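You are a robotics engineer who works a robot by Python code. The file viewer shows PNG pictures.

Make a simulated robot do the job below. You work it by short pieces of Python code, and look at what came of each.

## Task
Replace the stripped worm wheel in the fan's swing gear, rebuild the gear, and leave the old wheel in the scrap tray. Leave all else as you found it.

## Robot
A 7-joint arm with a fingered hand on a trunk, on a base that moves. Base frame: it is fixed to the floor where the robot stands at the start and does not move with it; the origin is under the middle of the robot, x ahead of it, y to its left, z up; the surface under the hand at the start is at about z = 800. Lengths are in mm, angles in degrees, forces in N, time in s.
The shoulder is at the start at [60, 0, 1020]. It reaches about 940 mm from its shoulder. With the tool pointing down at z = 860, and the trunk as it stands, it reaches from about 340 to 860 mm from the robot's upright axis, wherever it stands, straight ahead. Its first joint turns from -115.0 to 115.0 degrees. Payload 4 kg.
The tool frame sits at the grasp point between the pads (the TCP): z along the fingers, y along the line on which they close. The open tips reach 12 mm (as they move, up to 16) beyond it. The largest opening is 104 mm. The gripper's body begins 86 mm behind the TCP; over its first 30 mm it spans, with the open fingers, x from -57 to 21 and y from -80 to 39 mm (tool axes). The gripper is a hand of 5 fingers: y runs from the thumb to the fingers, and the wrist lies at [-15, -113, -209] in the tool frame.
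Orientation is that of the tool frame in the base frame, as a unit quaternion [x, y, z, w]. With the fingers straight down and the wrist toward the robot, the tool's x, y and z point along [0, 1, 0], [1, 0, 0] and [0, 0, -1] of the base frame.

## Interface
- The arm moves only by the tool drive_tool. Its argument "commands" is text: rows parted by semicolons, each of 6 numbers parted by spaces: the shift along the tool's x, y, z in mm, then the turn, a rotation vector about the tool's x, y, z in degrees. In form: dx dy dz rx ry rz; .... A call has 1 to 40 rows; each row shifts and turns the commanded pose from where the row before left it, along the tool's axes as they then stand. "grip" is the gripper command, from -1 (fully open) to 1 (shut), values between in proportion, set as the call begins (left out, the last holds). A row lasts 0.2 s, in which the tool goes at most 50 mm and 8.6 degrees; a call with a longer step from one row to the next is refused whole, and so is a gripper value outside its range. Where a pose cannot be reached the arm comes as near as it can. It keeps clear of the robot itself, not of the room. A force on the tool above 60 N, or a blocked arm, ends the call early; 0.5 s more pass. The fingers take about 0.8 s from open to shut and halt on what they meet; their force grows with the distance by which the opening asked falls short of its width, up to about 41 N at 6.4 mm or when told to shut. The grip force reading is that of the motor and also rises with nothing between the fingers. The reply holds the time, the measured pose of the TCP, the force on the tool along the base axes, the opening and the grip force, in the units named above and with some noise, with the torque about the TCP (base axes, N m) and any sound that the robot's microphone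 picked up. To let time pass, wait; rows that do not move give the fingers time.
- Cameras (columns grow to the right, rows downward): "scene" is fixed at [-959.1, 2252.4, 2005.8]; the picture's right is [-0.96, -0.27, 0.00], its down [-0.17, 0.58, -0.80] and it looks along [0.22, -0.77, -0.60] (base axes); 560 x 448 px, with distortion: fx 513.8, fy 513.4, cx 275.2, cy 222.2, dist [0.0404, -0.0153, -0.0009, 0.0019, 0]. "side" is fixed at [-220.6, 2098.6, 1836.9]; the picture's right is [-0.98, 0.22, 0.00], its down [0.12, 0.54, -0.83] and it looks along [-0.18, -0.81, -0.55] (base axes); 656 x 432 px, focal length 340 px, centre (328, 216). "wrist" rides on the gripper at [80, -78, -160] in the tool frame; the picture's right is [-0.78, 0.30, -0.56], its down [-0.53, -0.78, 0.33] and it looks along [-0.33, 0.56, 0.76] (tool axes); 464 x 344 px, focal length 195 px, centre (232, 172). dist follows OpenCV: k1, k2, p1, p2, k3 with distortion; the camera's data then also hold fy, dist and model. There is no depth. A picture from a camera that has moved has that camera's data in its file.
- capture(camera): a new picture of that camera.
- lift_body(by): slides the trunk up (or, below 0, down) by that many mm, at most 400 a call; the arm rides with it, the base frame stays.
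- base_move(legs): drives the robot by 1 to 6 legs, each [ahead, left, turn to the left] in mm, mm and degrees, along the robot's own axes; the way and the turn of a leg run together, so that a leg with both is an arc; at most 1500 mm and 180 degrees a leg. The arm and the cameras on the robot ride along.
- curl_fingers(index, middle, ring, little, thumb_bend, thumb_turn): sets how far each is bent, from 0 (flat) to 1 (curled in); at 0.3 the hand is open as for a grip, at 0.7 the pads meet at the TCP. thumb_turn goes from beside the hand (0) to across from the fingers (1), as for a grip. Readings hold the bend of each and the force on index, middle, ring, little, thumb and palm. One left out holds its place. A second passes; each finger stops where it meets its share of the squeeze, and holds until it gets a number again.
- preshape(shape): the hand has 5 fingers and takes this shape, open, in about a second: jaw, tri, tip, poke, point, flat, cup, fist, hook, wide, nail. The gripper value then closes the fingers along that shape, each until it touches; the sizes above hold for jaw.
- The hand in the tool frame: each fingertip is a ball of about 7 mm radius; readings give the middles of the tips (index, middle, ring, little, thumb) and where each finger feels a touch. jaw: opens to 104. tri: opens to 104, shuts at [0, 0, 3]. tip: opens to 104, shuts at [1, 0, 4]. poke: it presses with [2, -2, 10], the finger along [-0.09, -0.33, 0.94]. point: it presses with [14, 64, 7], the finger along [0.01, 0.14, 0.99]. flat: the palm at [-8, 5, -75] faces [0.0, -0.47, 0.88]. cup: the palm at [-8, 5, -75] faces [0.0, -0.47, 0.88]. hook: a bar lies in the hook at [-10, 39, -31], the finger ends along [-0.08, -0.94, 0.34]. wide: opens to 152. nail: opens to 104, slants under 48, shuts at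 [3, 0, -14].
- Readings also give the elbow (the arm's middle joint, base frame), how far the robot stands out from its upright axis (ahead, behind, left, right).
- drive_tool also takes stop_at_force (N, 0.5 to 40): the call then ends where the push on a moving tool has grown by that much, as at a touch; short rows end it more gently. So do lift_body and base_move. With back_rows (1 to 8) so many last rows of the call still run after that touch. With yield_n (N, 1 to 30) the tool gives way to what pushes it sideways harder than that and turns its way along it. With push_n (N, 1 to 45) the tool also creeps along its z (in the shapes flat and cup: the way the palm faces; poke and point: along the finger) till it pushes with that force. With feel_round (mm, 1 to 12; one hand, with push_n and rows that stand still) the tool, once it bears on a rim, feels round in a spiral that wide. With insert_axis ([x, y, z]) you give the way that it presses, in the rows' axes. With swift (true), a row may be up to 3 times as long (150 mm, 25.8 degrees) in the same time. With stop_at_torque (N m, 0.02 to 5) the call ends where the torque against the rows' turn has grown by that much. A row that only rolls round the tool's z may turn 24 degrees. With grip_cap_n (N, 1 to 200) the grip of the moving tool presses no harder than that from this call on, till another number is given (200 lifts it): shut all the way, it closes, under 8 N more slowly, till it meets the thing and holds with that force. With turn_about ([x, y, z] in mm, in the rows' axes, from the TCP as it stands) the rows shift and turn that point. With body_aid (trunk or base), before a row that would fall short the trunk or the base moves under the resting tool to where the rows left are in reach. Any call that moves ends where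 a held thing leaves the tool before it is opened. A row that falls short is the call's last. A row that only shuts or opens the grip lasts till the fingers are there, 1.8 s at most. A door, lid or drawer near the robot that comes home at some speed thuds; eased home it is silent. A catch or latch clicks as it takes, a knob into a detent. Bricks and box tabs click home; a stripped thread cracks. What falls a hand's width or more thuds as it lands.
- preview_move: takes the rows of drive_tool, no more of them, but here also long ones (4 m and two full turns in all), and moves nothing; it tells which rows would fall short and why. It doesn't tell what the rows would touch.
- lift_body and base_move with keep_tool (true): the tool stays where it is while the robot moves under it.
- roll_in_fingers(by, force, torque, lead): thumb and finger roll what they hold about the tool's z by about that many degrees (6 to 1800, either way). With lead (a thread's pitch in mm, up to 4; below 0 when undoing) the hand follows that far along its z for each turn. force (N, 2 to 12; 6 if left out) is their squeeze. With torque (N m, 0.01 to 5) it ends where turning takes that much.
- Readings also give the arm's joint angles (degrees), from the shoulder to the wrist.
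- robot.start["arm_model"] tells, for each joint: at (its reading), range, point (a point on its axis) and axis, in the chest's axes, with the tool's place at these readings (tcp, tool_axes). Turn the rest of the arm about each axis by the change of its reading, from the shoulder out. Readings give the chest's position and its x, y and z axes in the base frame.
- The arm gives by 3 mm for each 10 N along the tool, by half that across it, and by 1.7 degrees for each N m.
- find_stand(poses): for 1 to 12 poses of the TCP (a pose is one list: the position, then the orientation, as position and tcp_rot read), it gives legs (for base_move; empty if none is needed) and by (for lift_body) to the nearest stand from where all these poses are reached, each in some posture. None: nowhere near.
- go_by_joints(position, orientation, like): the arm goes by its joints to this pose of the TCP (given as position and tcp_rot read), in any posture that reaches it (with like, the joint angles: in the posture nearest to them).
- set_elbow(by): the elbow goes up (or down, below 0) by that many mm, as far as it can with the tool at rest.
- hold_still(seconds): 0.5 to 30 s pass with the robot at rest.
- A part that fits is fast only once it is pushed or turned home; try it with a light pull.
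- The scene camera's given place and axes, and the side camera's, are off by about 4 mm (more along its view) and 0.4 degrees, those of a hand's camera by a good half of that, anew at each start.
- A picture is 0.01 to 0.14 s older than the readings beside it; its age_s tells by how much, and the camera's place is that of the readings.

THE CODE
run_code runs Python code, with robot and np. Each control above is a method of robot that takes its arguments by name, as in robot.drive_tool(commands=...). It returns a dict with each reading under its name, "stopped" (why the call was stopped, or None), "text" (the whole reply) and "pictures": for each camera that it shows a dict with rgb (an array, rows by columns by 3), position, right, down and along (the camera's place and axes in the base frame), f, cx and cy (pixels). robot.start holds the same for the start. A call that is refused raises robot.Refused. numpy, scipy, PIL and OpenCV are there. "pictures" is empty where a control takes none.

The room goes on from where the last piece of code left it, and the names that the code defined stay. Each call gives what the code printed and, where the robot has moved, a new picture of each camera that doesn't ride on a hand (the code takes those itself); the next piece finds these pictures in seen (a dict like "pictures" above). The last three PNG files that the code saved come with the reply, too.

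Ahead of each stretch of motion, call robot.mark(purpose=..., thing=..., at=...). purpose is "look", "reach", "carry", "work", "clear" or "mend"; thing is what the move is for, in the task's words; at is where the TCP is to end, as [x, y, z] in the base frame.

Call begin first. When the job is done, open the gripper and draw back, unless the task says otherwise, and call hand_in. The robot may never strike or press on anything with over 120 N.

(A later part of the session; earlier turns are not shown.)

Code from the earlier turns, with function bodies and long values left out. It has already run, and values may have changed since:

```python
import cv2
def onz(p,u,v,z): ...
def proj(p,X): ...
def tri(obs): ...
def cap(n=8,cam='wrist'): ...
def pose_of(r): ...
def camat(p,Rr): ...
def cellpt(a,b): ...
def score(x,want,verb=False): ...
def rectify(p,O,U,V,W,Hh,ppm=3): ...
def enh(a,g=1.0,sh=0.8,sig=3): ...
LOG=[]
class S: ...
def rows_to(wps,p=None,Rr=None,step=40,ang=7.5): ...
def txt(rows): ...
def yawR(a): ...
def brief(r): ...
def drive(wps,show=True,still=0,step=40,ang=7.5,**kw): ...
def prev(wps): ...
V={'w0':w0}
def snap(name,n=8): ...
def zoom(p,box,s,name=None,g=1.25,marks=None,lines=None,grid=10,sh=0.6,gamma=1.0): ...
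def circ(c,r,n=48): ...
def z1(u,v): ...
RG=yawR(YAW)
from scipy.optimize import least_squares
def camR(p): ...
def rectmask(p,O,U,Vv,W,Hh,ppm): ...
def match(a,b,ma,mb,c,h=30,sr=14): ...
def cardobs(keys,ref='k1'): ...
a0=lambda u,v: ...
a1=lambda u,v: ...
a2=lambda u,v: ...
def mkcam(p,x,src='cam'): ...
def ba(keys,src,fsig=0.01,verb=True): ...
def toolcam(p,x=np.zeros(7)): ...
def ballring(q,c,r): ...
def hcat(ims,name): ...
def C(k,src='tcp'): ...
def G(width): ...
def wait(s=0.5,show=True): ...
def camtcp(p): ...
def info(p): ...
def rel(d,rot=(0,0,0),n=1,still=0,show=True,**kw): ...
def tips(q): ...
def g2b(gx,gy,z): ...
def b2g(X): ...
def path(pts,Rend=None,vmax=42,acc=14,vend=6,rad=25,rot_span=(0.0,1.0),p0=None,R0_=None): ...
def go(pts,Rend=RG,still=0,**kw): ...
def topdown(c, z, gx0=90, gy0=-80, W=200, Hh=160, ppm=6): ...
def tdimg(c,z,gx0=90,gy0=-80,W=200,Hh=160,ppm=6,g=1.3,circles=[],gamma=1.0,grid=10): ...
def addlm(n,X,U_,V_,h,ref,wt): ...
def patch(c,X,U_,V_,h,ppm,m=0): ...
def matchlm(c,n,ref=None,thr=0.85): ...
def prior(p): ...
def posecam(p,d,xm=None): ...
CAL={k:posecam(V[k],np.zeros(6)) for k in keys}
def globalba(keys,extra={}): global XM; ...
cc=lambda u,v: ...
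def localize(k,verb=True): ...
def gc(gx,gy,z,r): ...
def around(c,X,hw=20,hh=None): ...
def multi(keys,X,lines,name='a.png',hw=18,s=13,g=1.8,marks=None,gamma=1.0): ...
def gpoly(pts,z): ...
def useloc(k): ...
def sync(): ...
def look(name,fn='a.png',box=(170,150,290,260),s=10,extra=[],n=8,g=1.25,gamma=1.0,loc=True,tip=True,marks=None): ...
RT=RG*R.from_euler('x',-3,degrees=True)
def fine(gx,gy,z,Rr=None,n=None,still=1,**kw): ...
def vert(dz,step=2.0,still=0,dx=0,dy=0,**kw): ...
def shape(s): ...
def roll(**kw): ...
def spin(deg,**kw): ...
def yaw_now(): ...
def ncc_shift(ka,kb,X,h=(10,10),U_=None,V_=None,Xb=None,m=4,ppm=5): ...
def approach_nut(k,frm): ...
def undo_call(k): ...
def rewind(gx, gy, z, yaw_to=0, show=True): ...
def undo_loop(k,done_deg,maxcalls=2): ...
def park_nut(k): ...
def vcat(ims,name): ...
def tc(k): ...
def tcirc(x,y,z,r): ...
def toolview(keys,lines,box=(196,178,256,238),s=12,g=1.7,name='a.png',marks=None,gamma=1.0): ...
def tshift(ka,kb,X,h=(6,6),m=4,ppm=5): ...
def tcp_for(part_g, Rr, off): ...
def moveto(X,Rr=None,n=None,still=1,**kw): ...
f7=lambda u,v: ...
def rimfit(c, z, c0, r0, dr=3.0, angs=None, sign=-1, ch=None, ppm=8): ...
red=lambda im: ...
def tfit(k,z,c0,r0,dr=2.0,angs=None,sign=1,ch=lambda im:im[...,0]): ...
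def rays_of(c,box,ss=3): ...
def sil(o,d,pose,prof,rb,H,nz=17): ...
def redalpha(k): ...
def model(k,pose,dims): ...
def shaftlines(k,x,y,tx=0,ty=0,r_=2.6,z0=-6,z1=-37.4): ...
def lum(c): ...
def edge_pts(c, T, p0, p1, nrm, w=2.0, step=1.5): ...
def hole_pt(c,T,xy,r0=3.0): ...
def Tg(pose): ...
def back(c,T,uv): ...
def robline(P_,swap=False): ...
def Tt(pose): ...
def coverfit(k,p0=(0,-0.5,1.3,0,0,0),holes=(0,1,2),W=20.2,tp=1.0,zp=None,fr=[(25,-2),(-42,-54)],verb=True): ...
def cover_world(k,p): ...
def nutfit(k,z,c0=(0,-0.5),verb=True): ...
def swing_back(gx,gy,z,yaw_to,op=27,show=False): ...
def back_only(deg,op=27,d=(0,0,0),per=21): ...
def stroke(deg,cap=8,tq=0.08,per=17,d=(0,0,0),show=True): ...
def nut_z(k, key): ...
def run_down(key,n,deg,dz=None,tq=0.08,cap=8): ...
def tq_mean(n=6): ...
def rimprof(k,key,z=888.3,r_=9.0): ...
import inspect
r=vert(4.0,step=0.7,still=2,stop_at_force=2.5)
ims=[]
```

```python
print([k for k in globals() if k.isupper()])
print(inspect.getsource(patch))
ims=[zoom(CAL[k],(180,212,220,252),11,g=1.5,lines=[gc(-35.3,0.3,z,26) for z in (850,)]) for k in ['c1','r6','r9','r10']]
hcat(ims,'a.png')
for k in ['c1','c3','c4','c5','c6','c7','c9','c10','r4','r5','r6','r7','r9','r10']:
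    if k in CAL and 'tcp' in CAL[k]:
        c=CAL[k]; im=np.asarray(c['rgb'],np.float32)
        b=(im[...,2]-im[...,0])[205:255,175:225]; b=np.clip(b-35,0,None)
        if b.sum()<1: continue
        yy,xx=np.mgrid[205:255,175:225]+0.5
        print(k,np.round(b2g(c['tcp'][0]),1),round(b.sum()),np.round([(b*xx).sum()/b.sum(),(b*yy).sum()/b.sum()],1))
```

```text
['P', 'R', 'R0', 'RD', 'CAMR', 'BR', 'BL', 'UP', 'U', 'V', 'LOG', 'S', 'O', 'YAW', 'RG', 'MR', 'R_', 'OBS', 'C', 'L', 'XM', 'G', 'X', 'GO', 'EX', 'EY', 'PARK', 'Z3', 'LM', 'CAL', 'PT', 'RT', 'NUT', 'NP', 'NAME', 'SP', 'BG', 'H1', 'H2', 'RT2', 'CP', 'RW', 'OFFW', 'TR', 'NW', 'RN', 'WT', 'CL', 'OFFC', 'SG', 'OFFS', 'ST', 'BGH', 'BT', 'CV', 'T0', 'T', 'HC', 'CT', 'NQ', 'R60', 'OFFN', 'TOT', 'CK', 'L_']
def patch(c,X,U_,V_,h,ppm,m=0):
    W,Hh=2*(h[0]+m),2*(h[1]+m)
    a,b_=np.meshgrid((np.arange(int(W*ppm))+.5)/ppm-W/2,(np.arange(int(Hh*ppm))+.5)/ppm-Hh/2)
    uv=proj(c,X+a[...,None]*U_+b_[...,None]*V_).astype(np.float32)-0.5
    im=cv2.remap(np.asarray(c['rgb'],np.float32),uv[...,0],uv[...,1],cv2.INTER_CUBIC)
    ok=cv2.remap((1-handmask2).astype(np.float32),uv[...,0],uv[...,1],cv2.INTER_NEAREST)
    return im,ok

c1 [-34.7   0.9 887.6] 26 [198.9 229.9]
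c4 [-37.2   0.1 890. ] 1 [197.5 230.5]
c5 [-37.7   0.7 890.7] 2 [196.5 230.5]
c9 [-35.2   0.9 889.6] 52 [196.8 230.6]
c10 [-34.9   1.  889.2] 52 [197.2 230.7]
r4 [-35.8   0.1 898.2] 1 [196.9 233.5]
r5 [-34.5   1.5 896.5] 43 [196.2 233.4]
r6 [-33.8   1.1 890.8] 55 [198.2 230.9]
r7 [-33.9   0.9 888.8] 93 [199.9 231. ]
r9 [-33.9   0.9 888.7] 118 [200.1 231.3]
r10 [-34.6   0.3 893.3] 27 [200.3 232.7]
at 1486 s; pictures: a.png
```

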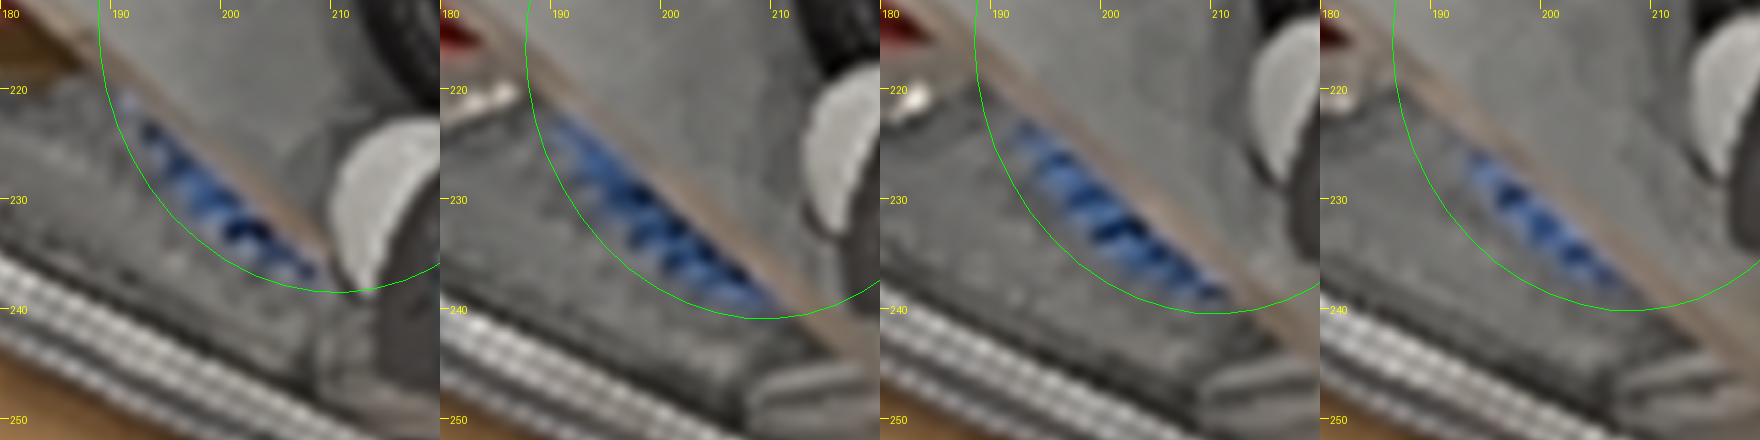

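```python
robot.mark(purpose='work',thing='crank',at=[float(v) for v in g2b(-34.7,0.9,888.7)])
r=fine(-34.7,0.9,888.6,n=6,stop_at_force=3)
robot.mark(purpose='clear',thing='crank',at=[float(v) for v in g2b(-34.7,0.9,889)])
r=rel([0,0,0],still=2,grip=G(38))
look('r11',None)
ims=[]
for k in ['c1','c9','r11']:
    ims.append(zoom(CAL[k],(184,180,254,245),9,g=2.0,lines=[gc(-35.3,0.3,878,13),gc(-35.3,0.3,887,13),gc(-35.3,0.3,850,26)]))
hcat(ims,'a.png')
print(ncc_shift('c1','r11',g2b(-35.3,0.3,885),h=(14,12)),ncc_shift('c1','c9',g2b(-35.3,0.3,885),h=(14,12)))
```

```text
t 1487.8 p [ 581.1 -131.2  889.3] rot [ -0.41  -3.   -11.12] F [-1.1, 0.1, 1.2] T [-0.03, 0.08, 0.0] w 14.8 gf 3.1 ff [0.4, 0.6, 0.0, 0.0, 2.5, 0.0] stop: None
    ['touch: [[7.1, 10.4, 3.9], [-8.3, 12.1, 4.4], -, -, [0.0, -14.3, 2.9]]', "joints allow a turn about the tool's z of: [30.0, -130.0]"]
t 1489.2 p [ 581.2 -131.1  889.1] rot [ -0.41  -2.84 -11.12] F [0.5, -0.2, 2.1] T [0.02, 0.07, 0.02] w 37.5 gf 0.0 ff [0.0, 0.1, 0.0, 0.1, 2.3, 0.1] stop: None
    ['mean force: [0.2, 0.14, 2.47]', 'touch: [-, -, -, -, [0.1, -30.2, 11.5]]', "joints allow a turn about the tool's z of: [30.0, -130.0]"]
   tips [8.6, 25.4, 5.2] [-9.3, 26.7, 4.1] [-0.3, -26.9, 3.0]
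   loc r11 n 33 near 15 d [ 0.56 -0.07 -0.36 -0.   -0.   -0.  ] rms 0.27 TCP(g) [-34.81   1.95 888.74] tilt(g) [-2.92 -0.02  0.41]
[-0.39  0.43  0.95] [-0.78  1.07  0.95]
at 1489 s; pictures: scene, side, a.png
```

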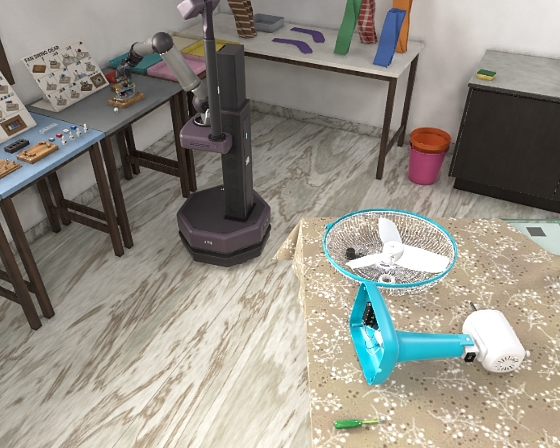

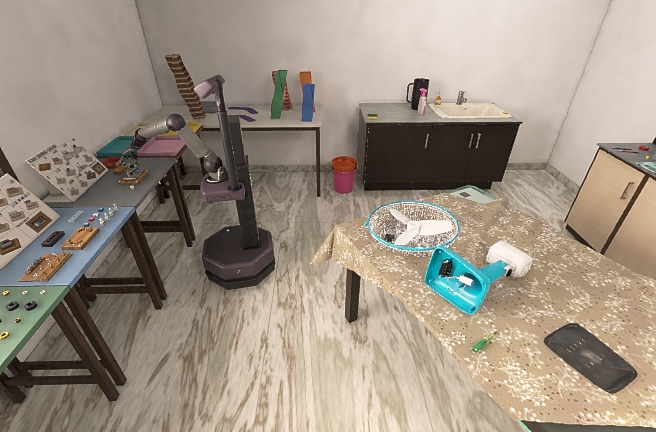

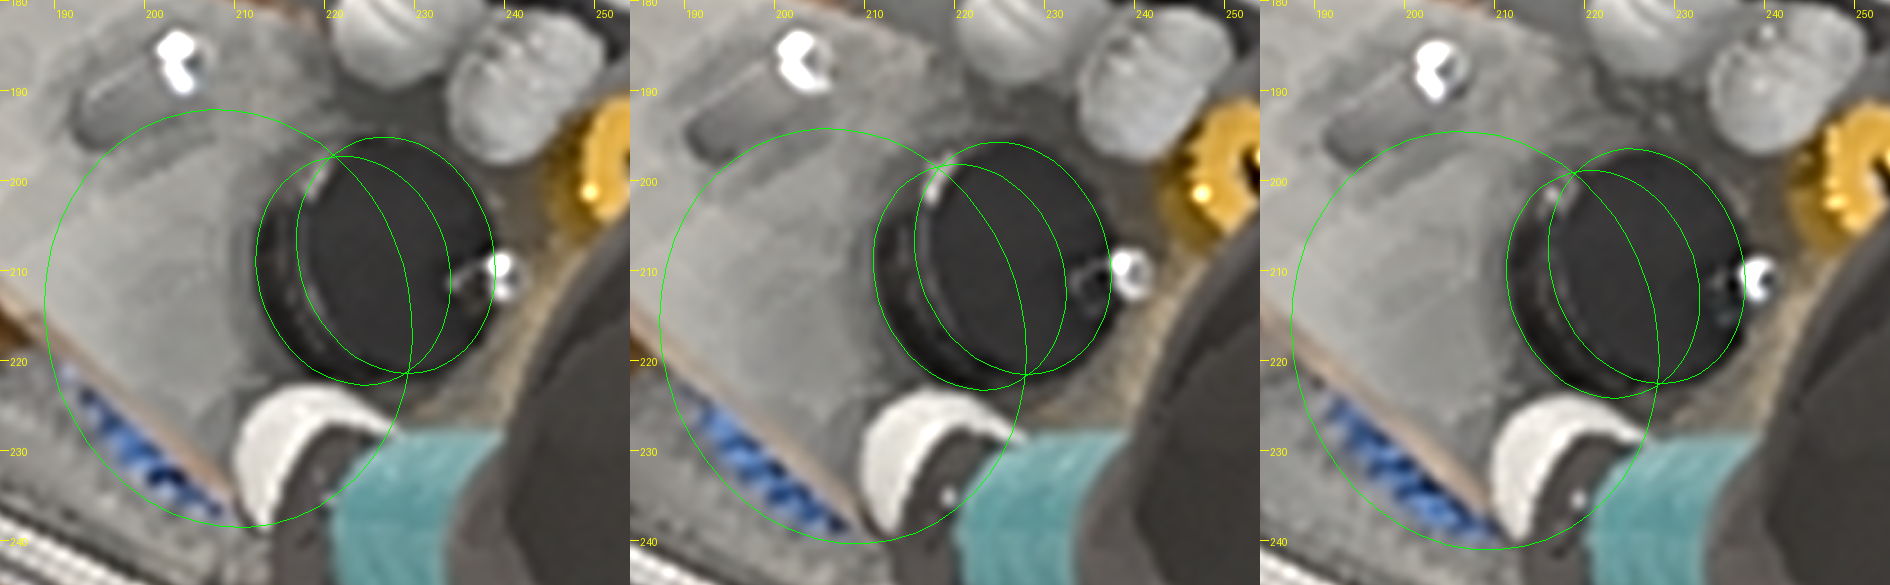

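```python
for k in ['c9','r11']:
    print(k,'spindle',ncc_shift('c1',k,g2b(-0.8,0.5,890),h=(7,7)),'crank',ncc_shift('c1',k,g2b(-35.3,0.3,885),h=(14,10)),'pin',ncc_shift('c1',k,g2b(-44.3,0.3,895),h=(4,4)),'nutC',ncc_shift('c1',k,g2b(-60,26.6,888),h=(7,7)))
for k in ['k3','k4','k5','k6','k7','k8','k9']:
    c=CAL.get(k); r=V[k].get('r',{})
    print(k, None if c is None or 'tcp' not in c else np.round(b2g(c['tcp'][0]),2), r.get('width'), r.get('gripper_force'), r.get('contact_force'), r.get('finger forces'), None if not r else [r['fingertips'][i] for i in (0,1,4)], r.get('touch'))
toolview(['k5','k6','k7'],[],box=(190,165,280,255),s=7,g=1.0,name='a.png')
toolview(['k8','k9','r0'],[],box=(170,165,280,320),s=6,g=1.0,name='b.png')
for L_ in LOG:
    if L_[0]<30: 
        r=L_[3];print(L_[0],np.round(b2g(np.array(r['position'])),1),r['width'],r['gripper_force'],r['contact_force'],r['finger forces'],r['stopped'])
```

```text
c9 spindle [-0.13  0.71  0.97] crank [-0.78  1.1   0.95] pin [-0.79  0.6   0.96] nutC [-0.39  0.25  0.86]
r11 spindle [-0.43  0.73  0.96] crank [-0.36  0.44  0.95] pin [-0.21  0.14  0.95] nutC [-0.1   0.16  0.93]
k3 [ -0.11  -1.63 912.85] None None None None None None
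k4 None None None None None None None
k5 [ -0.13  -0.25 912.04] None None None None None None
k6 None 8.6 12.0 [1.5, 0.7, 0.3] [6.3, 6.0, 0.1, 0.0, 10.5, 0.0] [[9.0, 6.7, 4.4], [-8.7, 10.9, 4.1], [-0.4, -16.0, 2.7]] [[5.5, 3.6, 5.1], [-6.0, 7.3, 3.9], None, None, [-0.6, -11.0, 3.4]]
k7 [ -0.24   0.07 931.62] 8.2 12.7 [-0.1, 0.1, -0.3] [5.4, 5.7, 0.0, 0.0, 10.6, 0.0] [[9.0, 6.7, 4.4], [-8.7, 10.9, 4.1], [-0.4, -16.0, 2.7]] [[5.9, 3.8, 3.6], [-5.9, 6.7, 3.4], None, None, [-1.4, -11.0, 2.9]]
k8 None 8.0 11.6 [0.1, 0.1, 0.4] [6.8, 6.9, 0.0, 0.1, 11.0, 0.0] [[9.0, 6.7, 4.4], [-9.0, 10.0, 4.1], [-0.4, -16.0, 2.7]] [[5.9, 4.1, 4.5], [-6.3, 7.0, 3.7], None, None, [-0.8, -11.8, 2.7]]
k9 [124.43 -48.45 819.22] 42.5 0.0 [0.0, 0.5, -0.4] [0.0, 0.0, 0.0, 0.0, 0.0, 0.1] [[9.4, 28.0, 3.7], [-8.3, 28.1, 4.8], [-0.6, -28.7, 2.9]] None
1.6 [-38.8  11.3 987.1] 103.6 0.1 [-0.3, 0.2, -1.0] [0.0, 0.1, 0.0, 0.1, 0.1, 0.1] None
4.0 [ 104.7  258.1 1051.4] 103.6 0.1 [-0.3, -0.4, -0.6] [0.0, 0.1, 0.1, 0.1, 0.0, 0.1] None
7.1 [ -1.    0.4 963.3] 103.6 0.1 [-0.9, 0.7, 0.7] [0.0, 0.0, 0.0, 0.0, 0.0, 0.0] None
12.2 [ -0.5  -2.  912.6] 31.0 0.0 [0.6, -0.7, 0.3] [0.2, 0.0, 0.0, 0.0, 0.0, 0.0] None
14.5 [  0.4  -0.3 911.8] 11.4 16.3 [0.9, -0.2, -0.3] [14.4, 0.1, 0.0, 0.0, 14.5, 0.0] None
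20.1 [  0.5  -0.1 911.7] 8.6 12.0 [1.5, 0.7, 0.3] [6.3, 6.0, 0.1, 0.0, 10.5, 0.0] None
21.8 [ -0.6  -0.2 932. ] 8.2 12.7 [-0.1, 0.1, -0.3] [5.4, 5.7, 0.0, 0.0, 10.6, 0.0] None
24.4 [124.7 -48.6 828.9] 8.1 11.2 [0.1, 0.1, 0.7] [5.8, 6.0, 0.0, 0.0, 10.5, 0.0] None
27.1 [124.5 -48.3 818.9] 8.0 11.6 [0.1, 0.1, 0.4] [6.8, 6.9, 0.0, 0.1, 11.0, 0.0] stopped in row 11: the force on the tool changed by as much as was asked; the commanded pose now lies on the row's line, as far along as the tool got
28.6 [124.7 -48.3 819. ] 42.5 0.0 [0.0, 0.5, -0.4] [0.0, 0.0, 0.0, 0.0, 0.0, 0.1] None
at 1489 s; pictures: a.png, b.png
```

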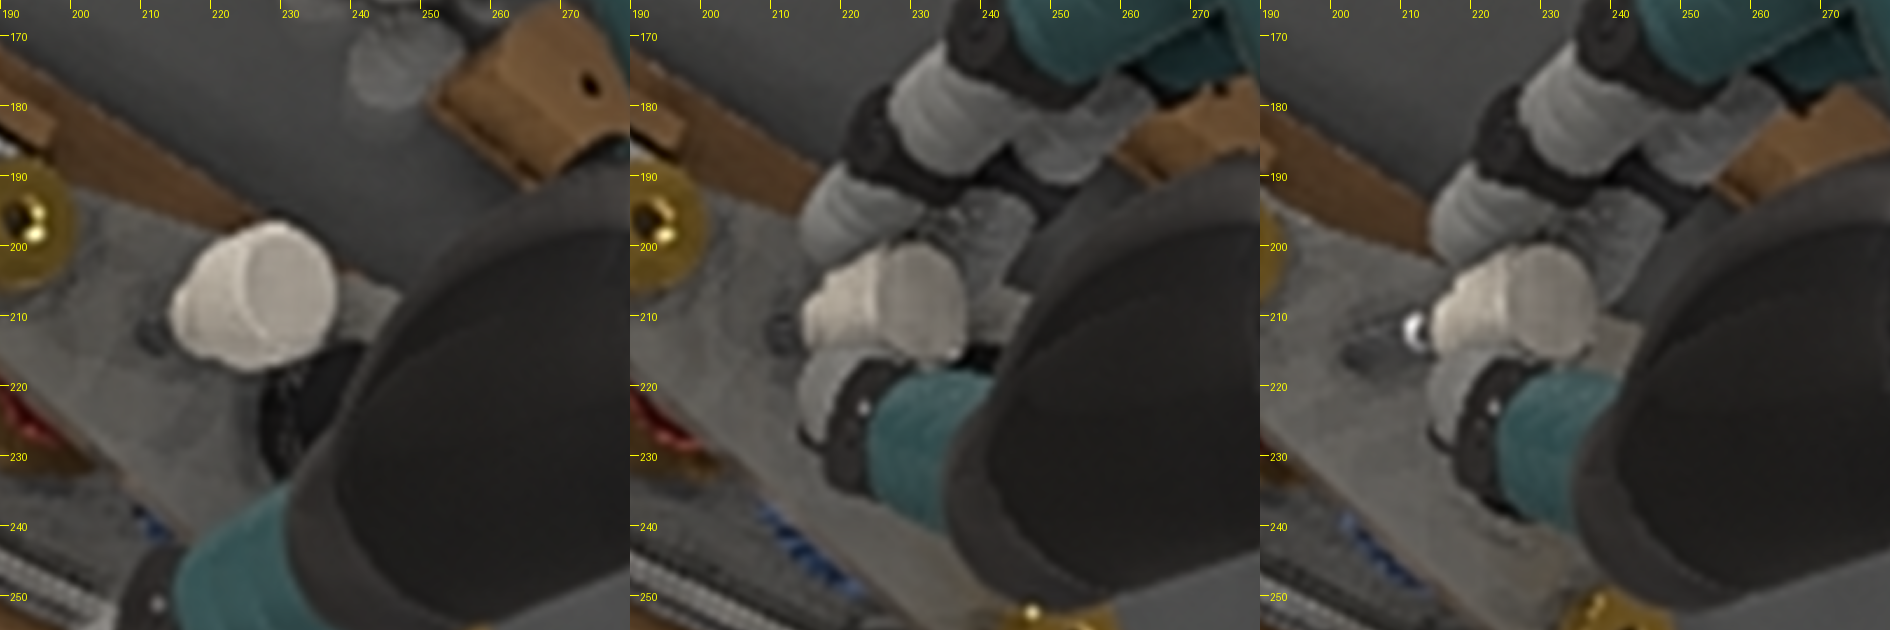

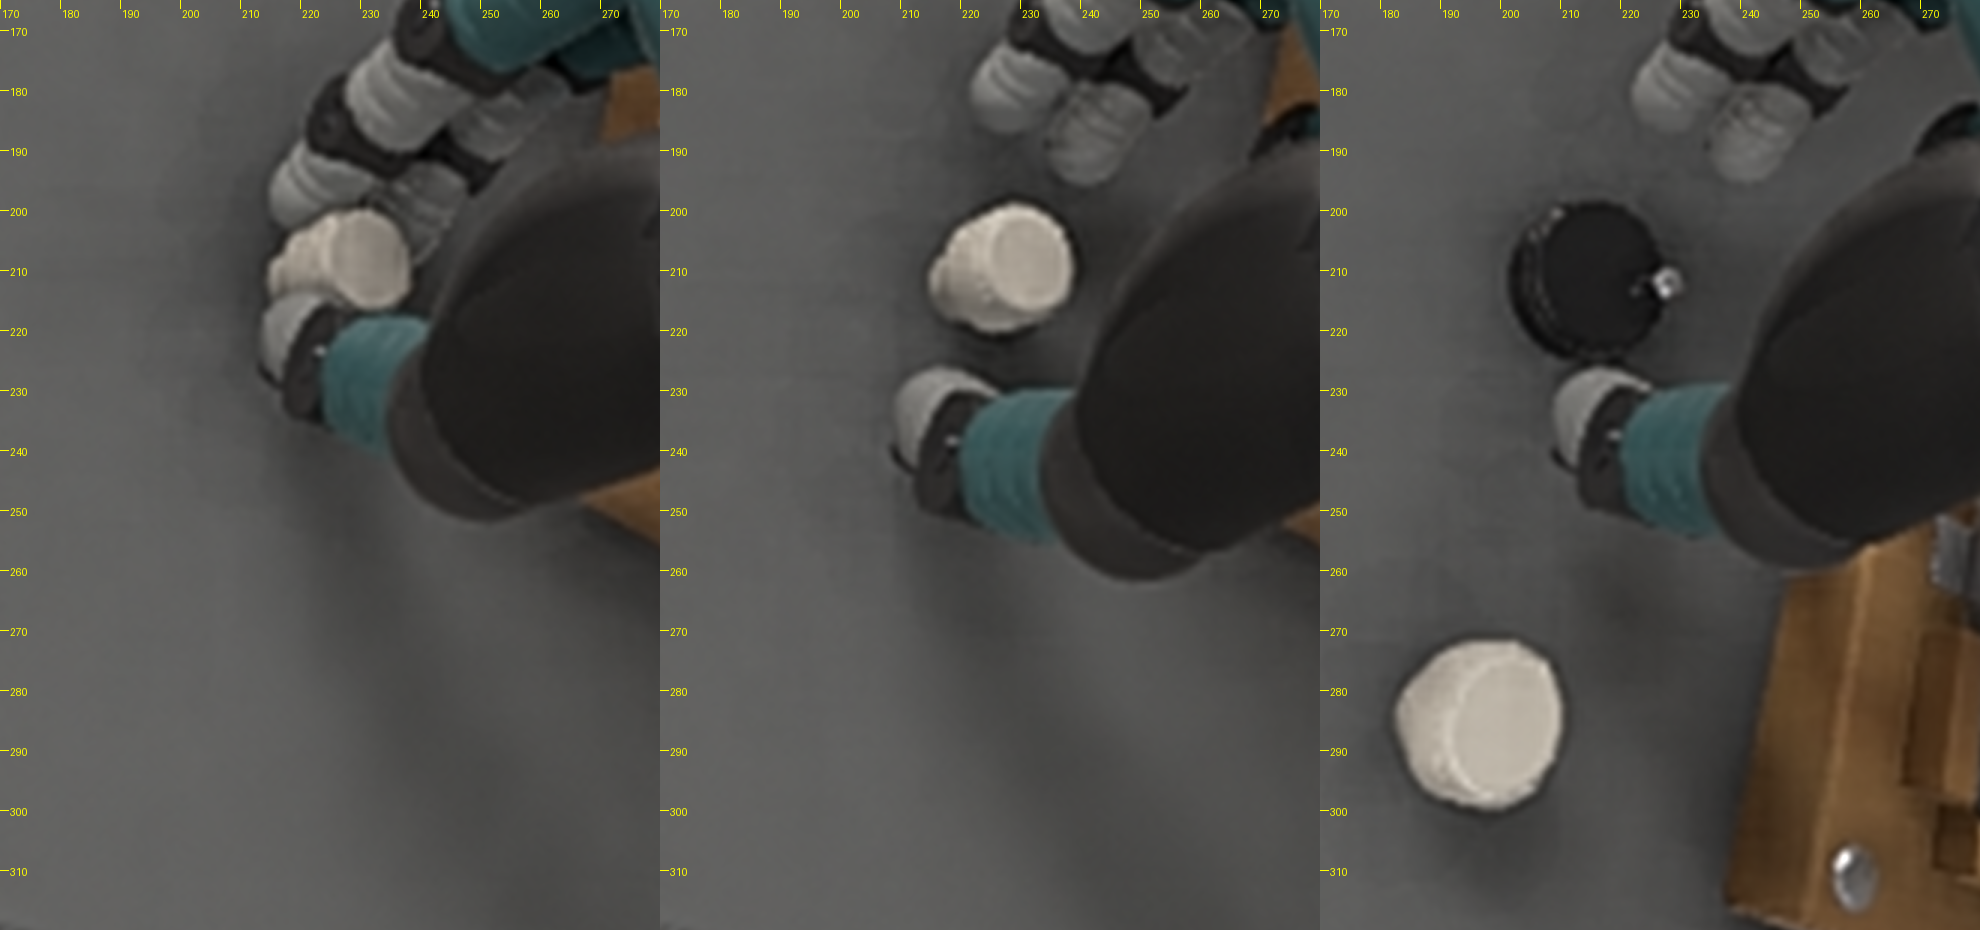

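```python
print(ncc_shift('k9','r0',g2b(123.3,-49.5,823),h=(9,9)))
sync()
pts=[g2b(-34.8,1.5,927),g2b(112,-44,927),g2b(124.3,-48.4,880),g2b(124.3,-48.4,836)]
prev([(pts[0],RT)]+[(p,RG) for p in pts[1:]])
robot.mark(purpose='reach',thing='knob',at=[float(v) for v in g2b(124.4,-48.4,819)])
r=go(pts,RG,still=1,vmax=42,acc=10,vend=5,rad=20,rot_span=(0.15,0.7))
look('s1',None)
print(ncc_shift('k9','s1',g2b(123.3,-49.5,823),h=(9,9)))
toolview(['k9','s1'],[],box=(190,165,280,255),s=8,g=1.0,name='a.png')
```

```text
[-0.16  0.51  0.91]
every row is in reach
fingertips at the last pose, as now bent (base frame): [[589.0, 39.0, 831.0], [587.0, 22.0, 832.0], [550.0, 12.0, 890.0], [547.0, 1.0, 897.0], [536.0, 41.0, 832.0]]
t 1491.9 p [560.8  36.2 835.6] rot [ -0.24  -0.57 -10.87] F [-0.8, 0.3, 0.2] T [-0.01, -0.03, 0.01] w 37.2 gf 0.0 ff [0.0, 0.1, 0.1, 0.0, 0.1, 0.1] stop: None
    ["joints allow a turn about the tool's z of: [20.0, -350.0]"]
   loc s1 n 26 near 0 d [-0.13 -0.42 -0.43  0.    0.02 -0.01] rms 0.12 TCP(g) [125.32 -49.77 835.17] tilt(g) [-0.42 -0.04  0.11]
[-0.09 -0.38  0.97]
at 1492 s; pictures: scene, side, a.png
```

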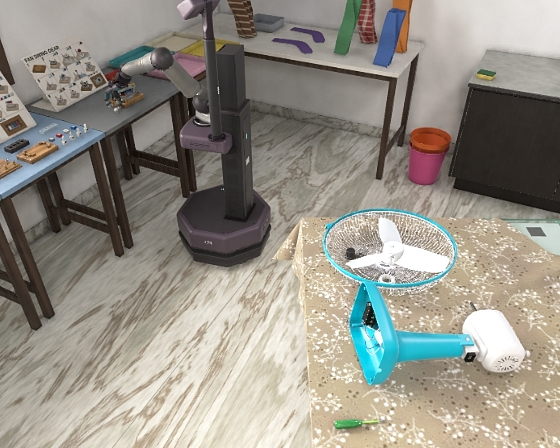

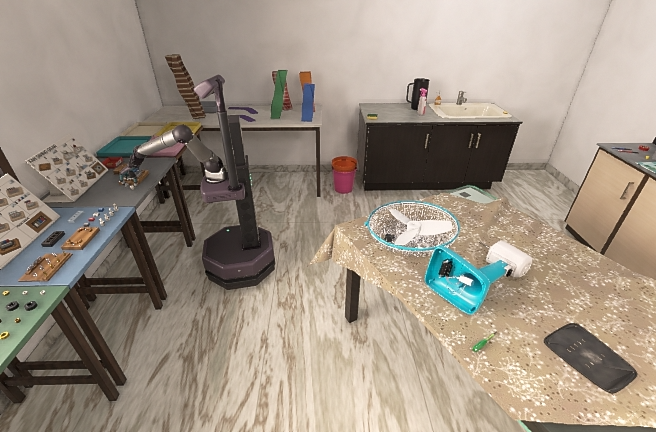

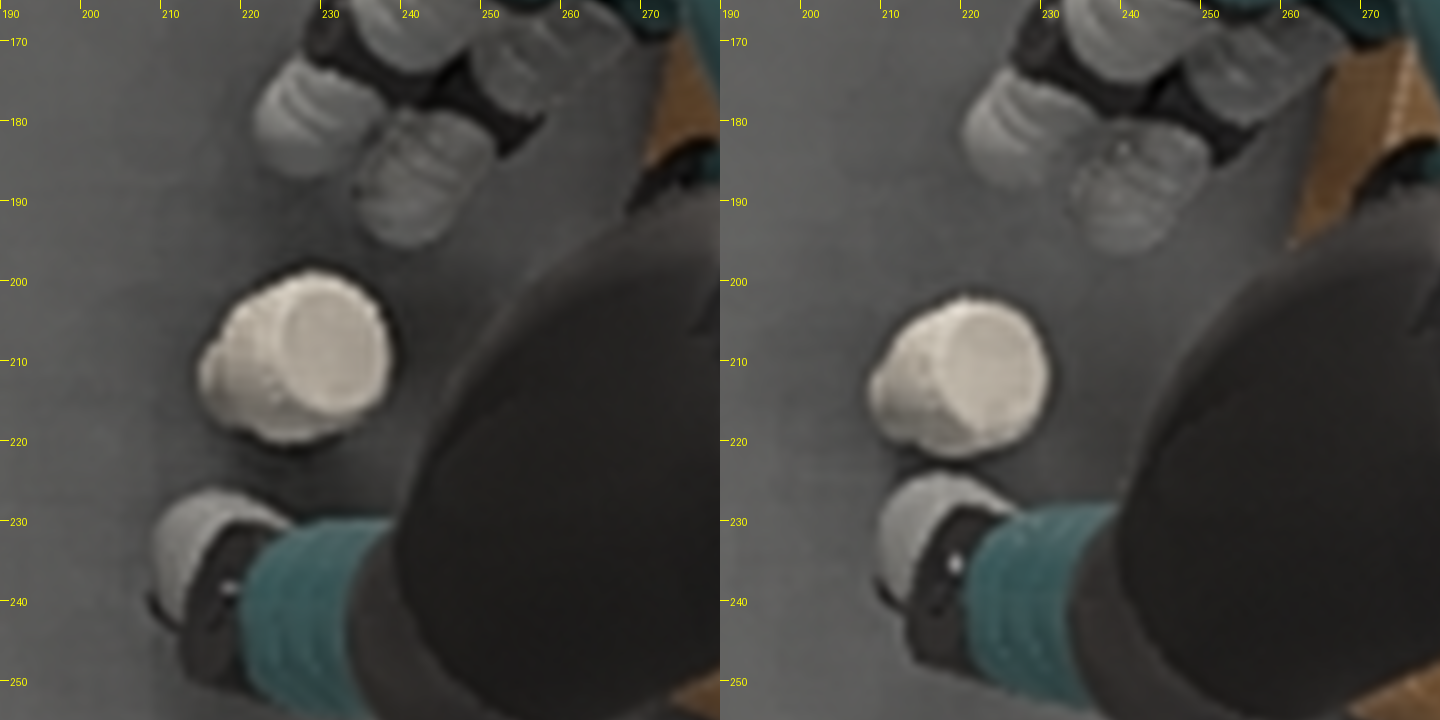

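```python
r=fine(124.2,-48.6,819.2,RG,stop_at_force=3)
look('s2',None)
print(tshift('k9','s2',(-1.3,-1,-4),h=(9,9)))
toolview(['k9','s2'],[],box=(200,175,270,245),s=10,g=1.0,name='a.png')
```

```text
t 1493.5 p [562.4  33.8 818.8] rot [  0.16   0.32 -10.71] F [0.6, -0.9, 0.6] T [0.04, 0.01, 0.0] w 37.2 gf 0.1 ff [0.0, 0.1, 0.1, 0.0, 0.1, 0.1] stop: None
    ["joints allow a turn about the tool's z of: [20.0, -350.0]"]
   loc s2 n 22 near 0 d [ 0.2   0.14 -0.36 -0.    0.02  0.02] rms 0.04 TCP(g) [123.87 -47.52 818.44] tilt(g) [ 0.21  0.11 -0.  ]
[ 0.26 -0.77  0.99]
at 1494 s; pictures: scene, side, a.png
```

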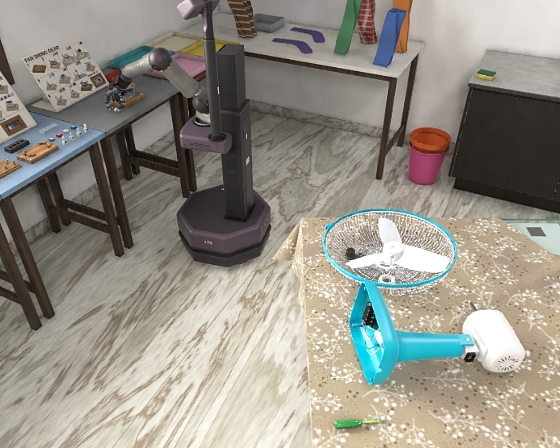

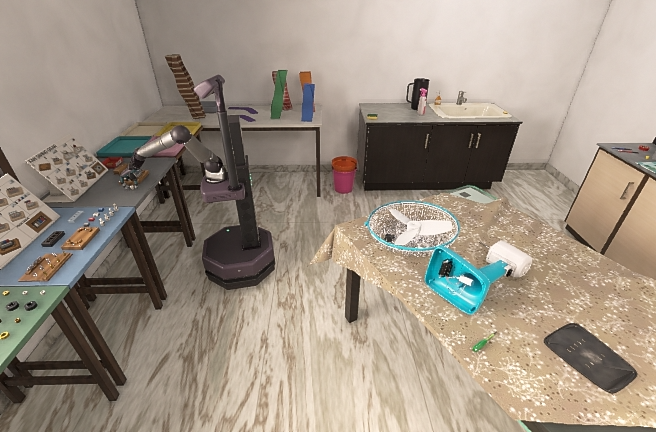

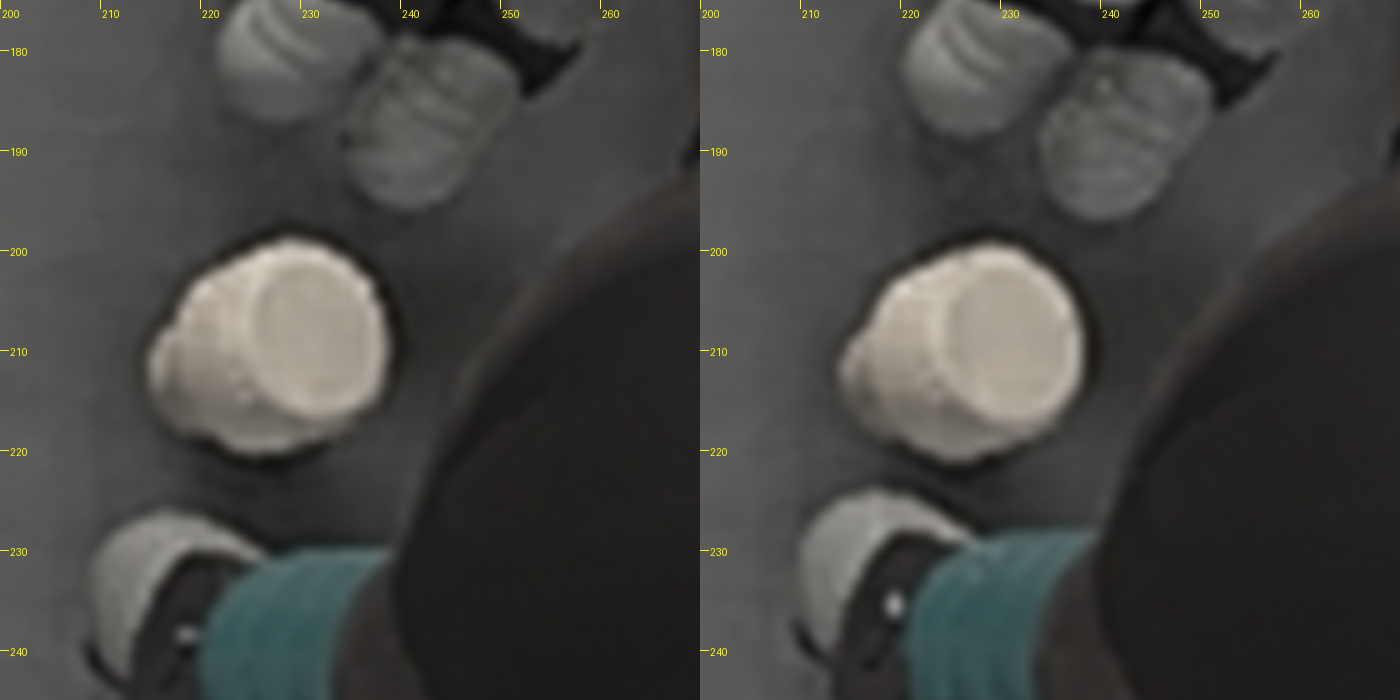

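```python
r=rel([0.2,-0.8,0],n=1,still=2,grip=1,grip_cap_n=7.5)
look('s3',None)
print(tshift('k8','s3',(-1.3,-1,-4),h=(7,7)),tshift('k7','s3',(-1.3,-1,-4),h=(7,7)))
toolview(['k8','s2','s3'],[],box=(200,180,260,240),s=10,g=1.0,name='a.png')
```

```text
t 1495.6 p [562.2  33.9 819. ] rot [  0.16   0.32 -10.71] F [0.1, 0.5, 0.4] T [0.04, 0.0, 0.03] w 10.7 gf 7.3 ff [3.2, 4.0, 0.1, 0.0, 7.0, 0.0] stop: None
    ['mean force: [0.04, 0.33, 0.15]', 'touch: [[5.5, 5.2, 4.0], [-6.3, 7.7, 4.6], -, -, [-1.3, -8.7, 3.8]]', "joints allow a turn about the tool's z of: [20.0, -350.0]"]
   tips [8.1, 9.2, 4.0] [-8.9, 13.0, 4.0] [0.7, -14.8, 3.0]
   loc s3 n 22 near 0 d [-0.39 -0.02 -0.2   0.03 -0.   -0.02] rms 0.05 TCP(g) [123.66 -48.29 818.8 ] tilt(g) [0.32 0.03 0.04]
[-0.96  2.18  0.88] [-0.28  2.22  0.89]
at 1496 s; pictures: scene, side, a.png
```

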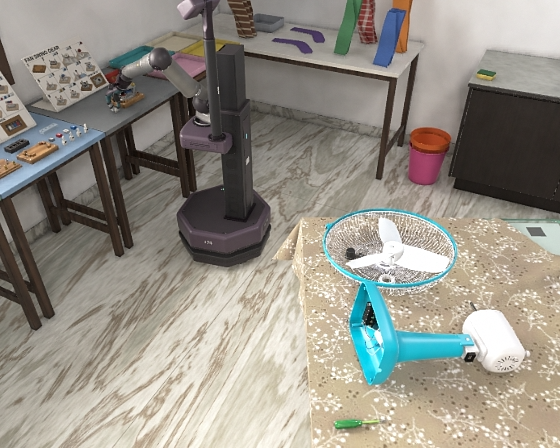

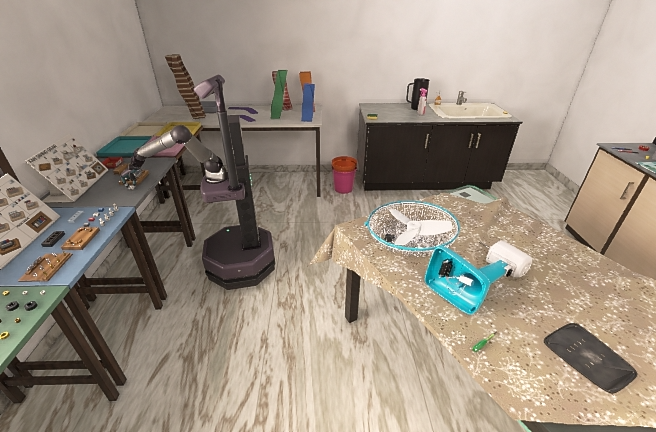

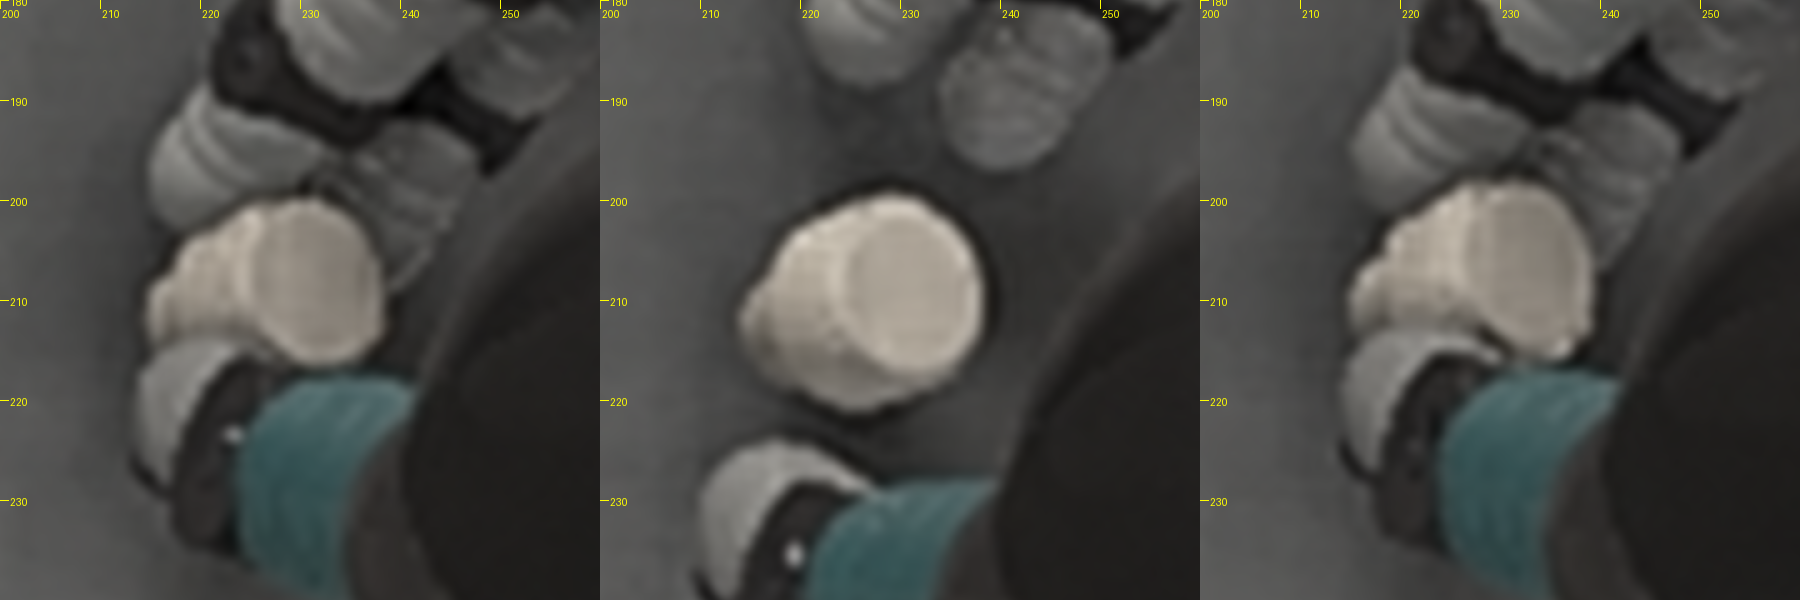

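```python
robot.mark(purpose='carry',thing='knob',at=[float(v) for v in g2b(0,-1.5,912)])
pts=[g2b(123.7,-48.3,875),g2b(110,-43,940),g2b(0,-1.7,940),g2b(0,-1.7,929)]
sync();prev([(p,RG) for p in pts])
r=go(pts,RG,still=1,vmax=38,acc=9,vend=4,rad=20)
look('s4',None)
print(tshift('s3','s4',(-1.3,1,-4),h=(7,7)),tshift('k7','s4',(-1.3,-1,-4),h=(7,7)))
toolview(['k7','s3','s4'],[],box=(196,180,256,240),s=10,g=1.0,name='a.png')
```

```text
every row is in reach
fingertips at the last pose, as now bent (base frame): [[595.0, -88.0, 926.0], [596.0, -107.0, 926.0], [573.0, -119.0, 992.0], [571.0, -129.0, 998.0], [570.0, -93.0, 927.0]]
t 1498.3 p [585.2 -96.4 930.6] rot [  0.16  -0.16 -10.55] F [-1.1, -0.7, 0.0] T [0.02, -0.03, 0.0] w 10.6 gf 7.3 ff [3.4, 4.9, 0.1, 0.0, 7.3, 0.1] stop: None
    ['touch: [[5.6, 5.2, 4.1], [-6.1, 8.2, 4.3], -, -, [-1.0, -9.2, 2.2]]', "joints allow a turn about the tool's z of: [30.0, -120.0]"]
   loc s4 n 43 near 16 d [-0.37  0.78 -0.55 -0.03  0.03  0.04] rms 0.18 TCP(g) [  0.68  -1.63 930.05] tilt(g) [-0.09  0.27 -0.22]
[0.3  0.07 0.95] [0.04 2.28 0.9 ]
at 1498 s; pictures: scene, side, a.png
```

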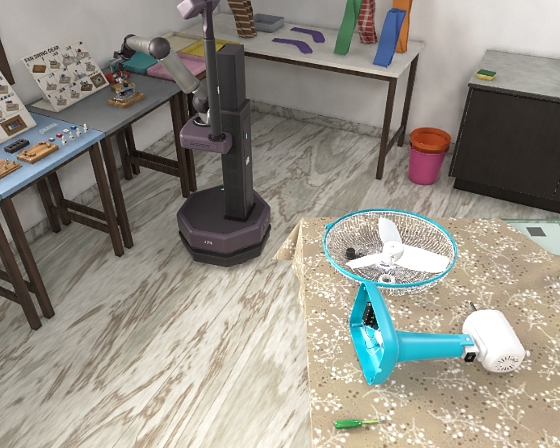

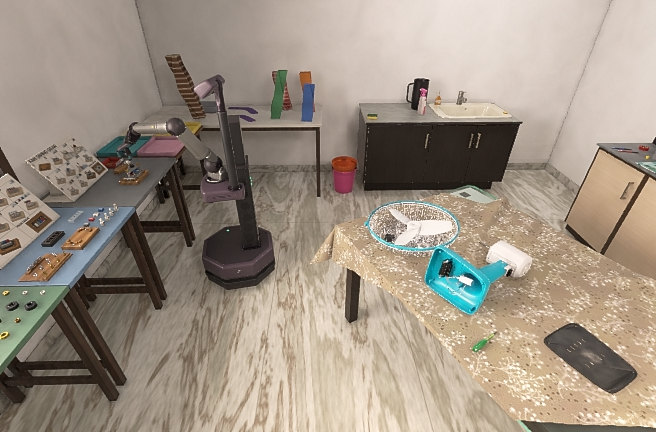

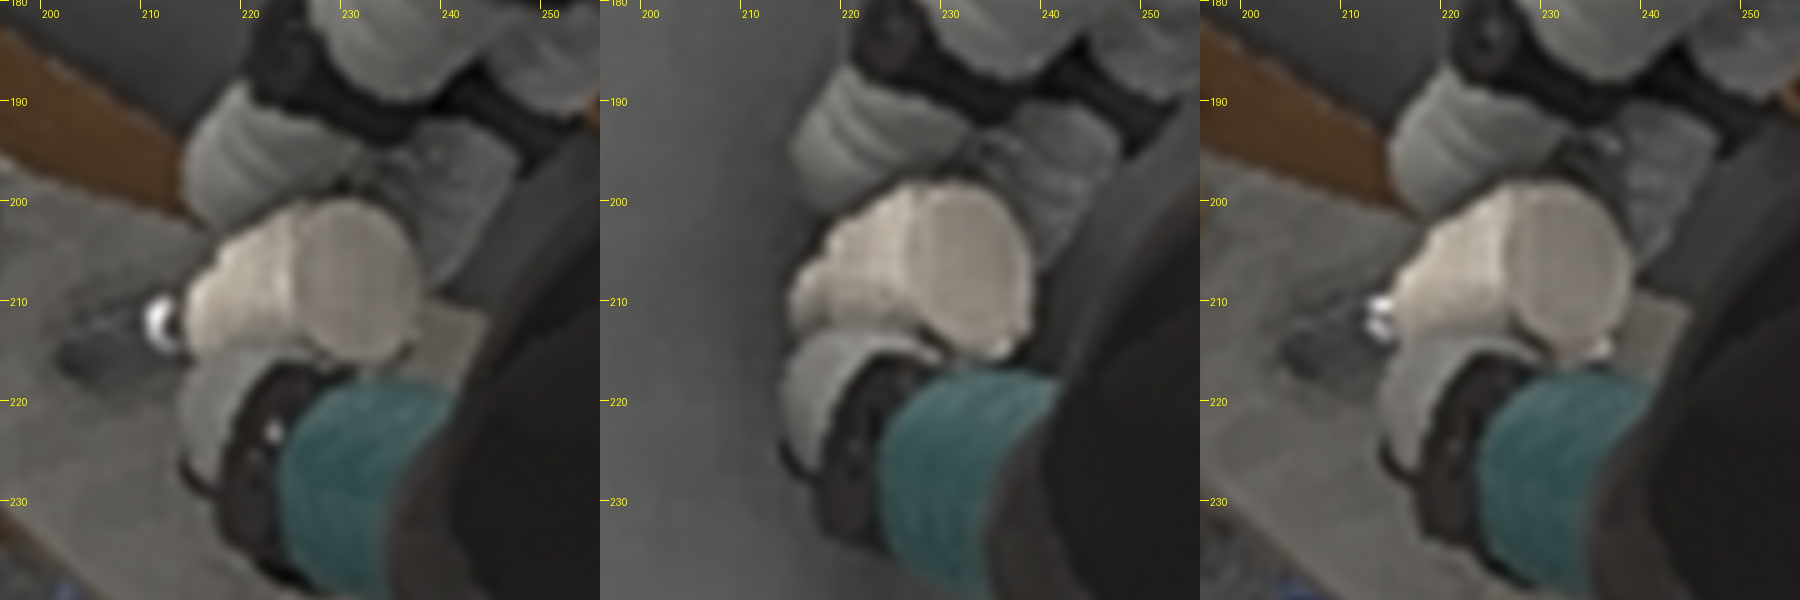

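```python
def fit_fixed(k,z,c0,r0,angs,sign=-1,dr=2.0,ch=lambda im:im[...,0]):
    c=tc(k);angs=np.radians(angs)
    rr=np.arange(r0-dr,r0+dr,0.1);img=ch(np.asarray(c['rgb'],np.float32));c0=np.array(c0,float)
    for it in range(4):
        X=np.stack([c0[0]+rr[None]*np.cos(angs)[:,None],c0[1]+rr[None]*np.sin(angs)[:,None],np.full((len(angs),len(rr)),z)],-1)
        uv=proj(c,X).astype(np.float32)-0.5
        pr=cv2.GaussianBlur(cv2.remap(img,uv[...,0],uv[...,1],cv2.INTER_CUBIC),(0,0),sigmaX=3,sigmaY=1.5)
        i=(np.gradient(pr,axis=1)*sign).argmax(1)
        P_=np.c_[c0[0]+rr[i]*np.cos(angs),c0[1]+rr[i]*np.sin(angs)]
        o=least_squares(lambda x:np.hypot(*(P_-x[:2]).T)-r0,c0,loss='cauchy',f_scale=0.25);c0=o.x[:2]
    return np.r_[o.x,np.median(np.abs(o.fun))]
print('free r', tfit('k9',-3.0,(-1,-0.5),8.5,angs=np.arange(50,215,3),sign=-1), tfit('k5',-3.0,(-1,0.5),8.5,angs=np.arange(50,215,3),sign=-1))
print('neck r', tfit('k9',17.5,(-1,-0.5),6,angs=np.arange(-110,25,3),sign=-1), tfit('k5',17.5,(-1,0.5),6,angs=np.arange(-110,25,3),sign=-1))
FT={}
for k in ['k5','k6','k7','k8','k9','s2','s3','s4']:
    y0=1 if k in('k5','s3','s4') else -0.7
    a=fit_fixed(k,-3.0,(-1,y0),8.4,np.arange(60,200,3)); b=fit_fixed(k,17.5,(-1,y0),6.0,np.arange(-45,25,3))
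    FT[k]=(a,b);print(k,a,b)
ims=[zoom(tc(k),(206,192,246,226),12,g=1.0,lines=[tcirc(*FT[k][0][:2],-3,8.4),tcirc(*FT[k][1][:2],17.5,6)]) for k in ['k5','k7','k9','s4']]
hcat(ims,'a.png')
```

```text
free r [-1.86 -0.94  8.9   0.1 ] [-0.16  0.77  9.16  0.06]
neck r [-1.38 -2.03  5.97  0.02] [0.1  0.01 5.99 0.03]
k5 [-0.77  1.43  0.11] [0.09 0.1  0.01]
k6 [-1.71 -0.75  0.1 ] [-0.62 -1.05  0.1 ]
k7 [-1.73 -0.92  0.11] [-0.79 -1.74  0.1 ]
k8 [-2.09 -1.08  0.1 ] [-1.   -1.6   0.02]
k9 [-2.25 -0.51  0.1 ] [-1.4  -1.92  0.  ]
s2 [-1.99 -1.36  0.09] [-0.76 -2.87  0.09]
s3 [-2.55  1.21  0.1 ] [-0.93 -0.56  0.02]
s4 [-2.1   1.11  0.08] [ 0.97 -2.05  0.22]
at 1498 s; pictures: a.png
```

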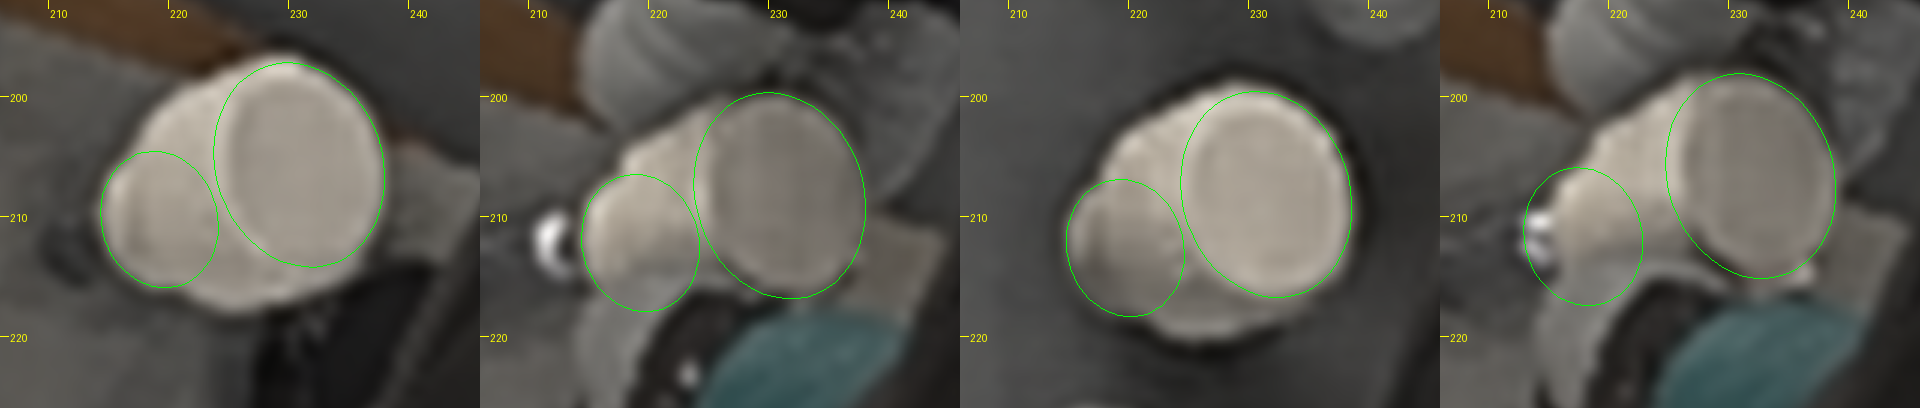

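```python
ims=[]
for k in ['k7','c9','r5','r11','s4']:
    c=CAL[k];u,v=proj(c,g2b(-0.8,0.5,888))
    ims.append(zoom(c,(u-13,v-12,u+13,v+12),14,g=1.3,lines=[gc(-0.8,0.5,897,3),gc(-0.8,0.5,877,3)]))
hcat(ims,'a.png')
print(ncc_shift('k7','s4',g2b(-0.8,0.5,880),h=(4,4)))
```

```text
[-0.62  0.39  0.9 ]
at 1498 s; pictures: a.png
```

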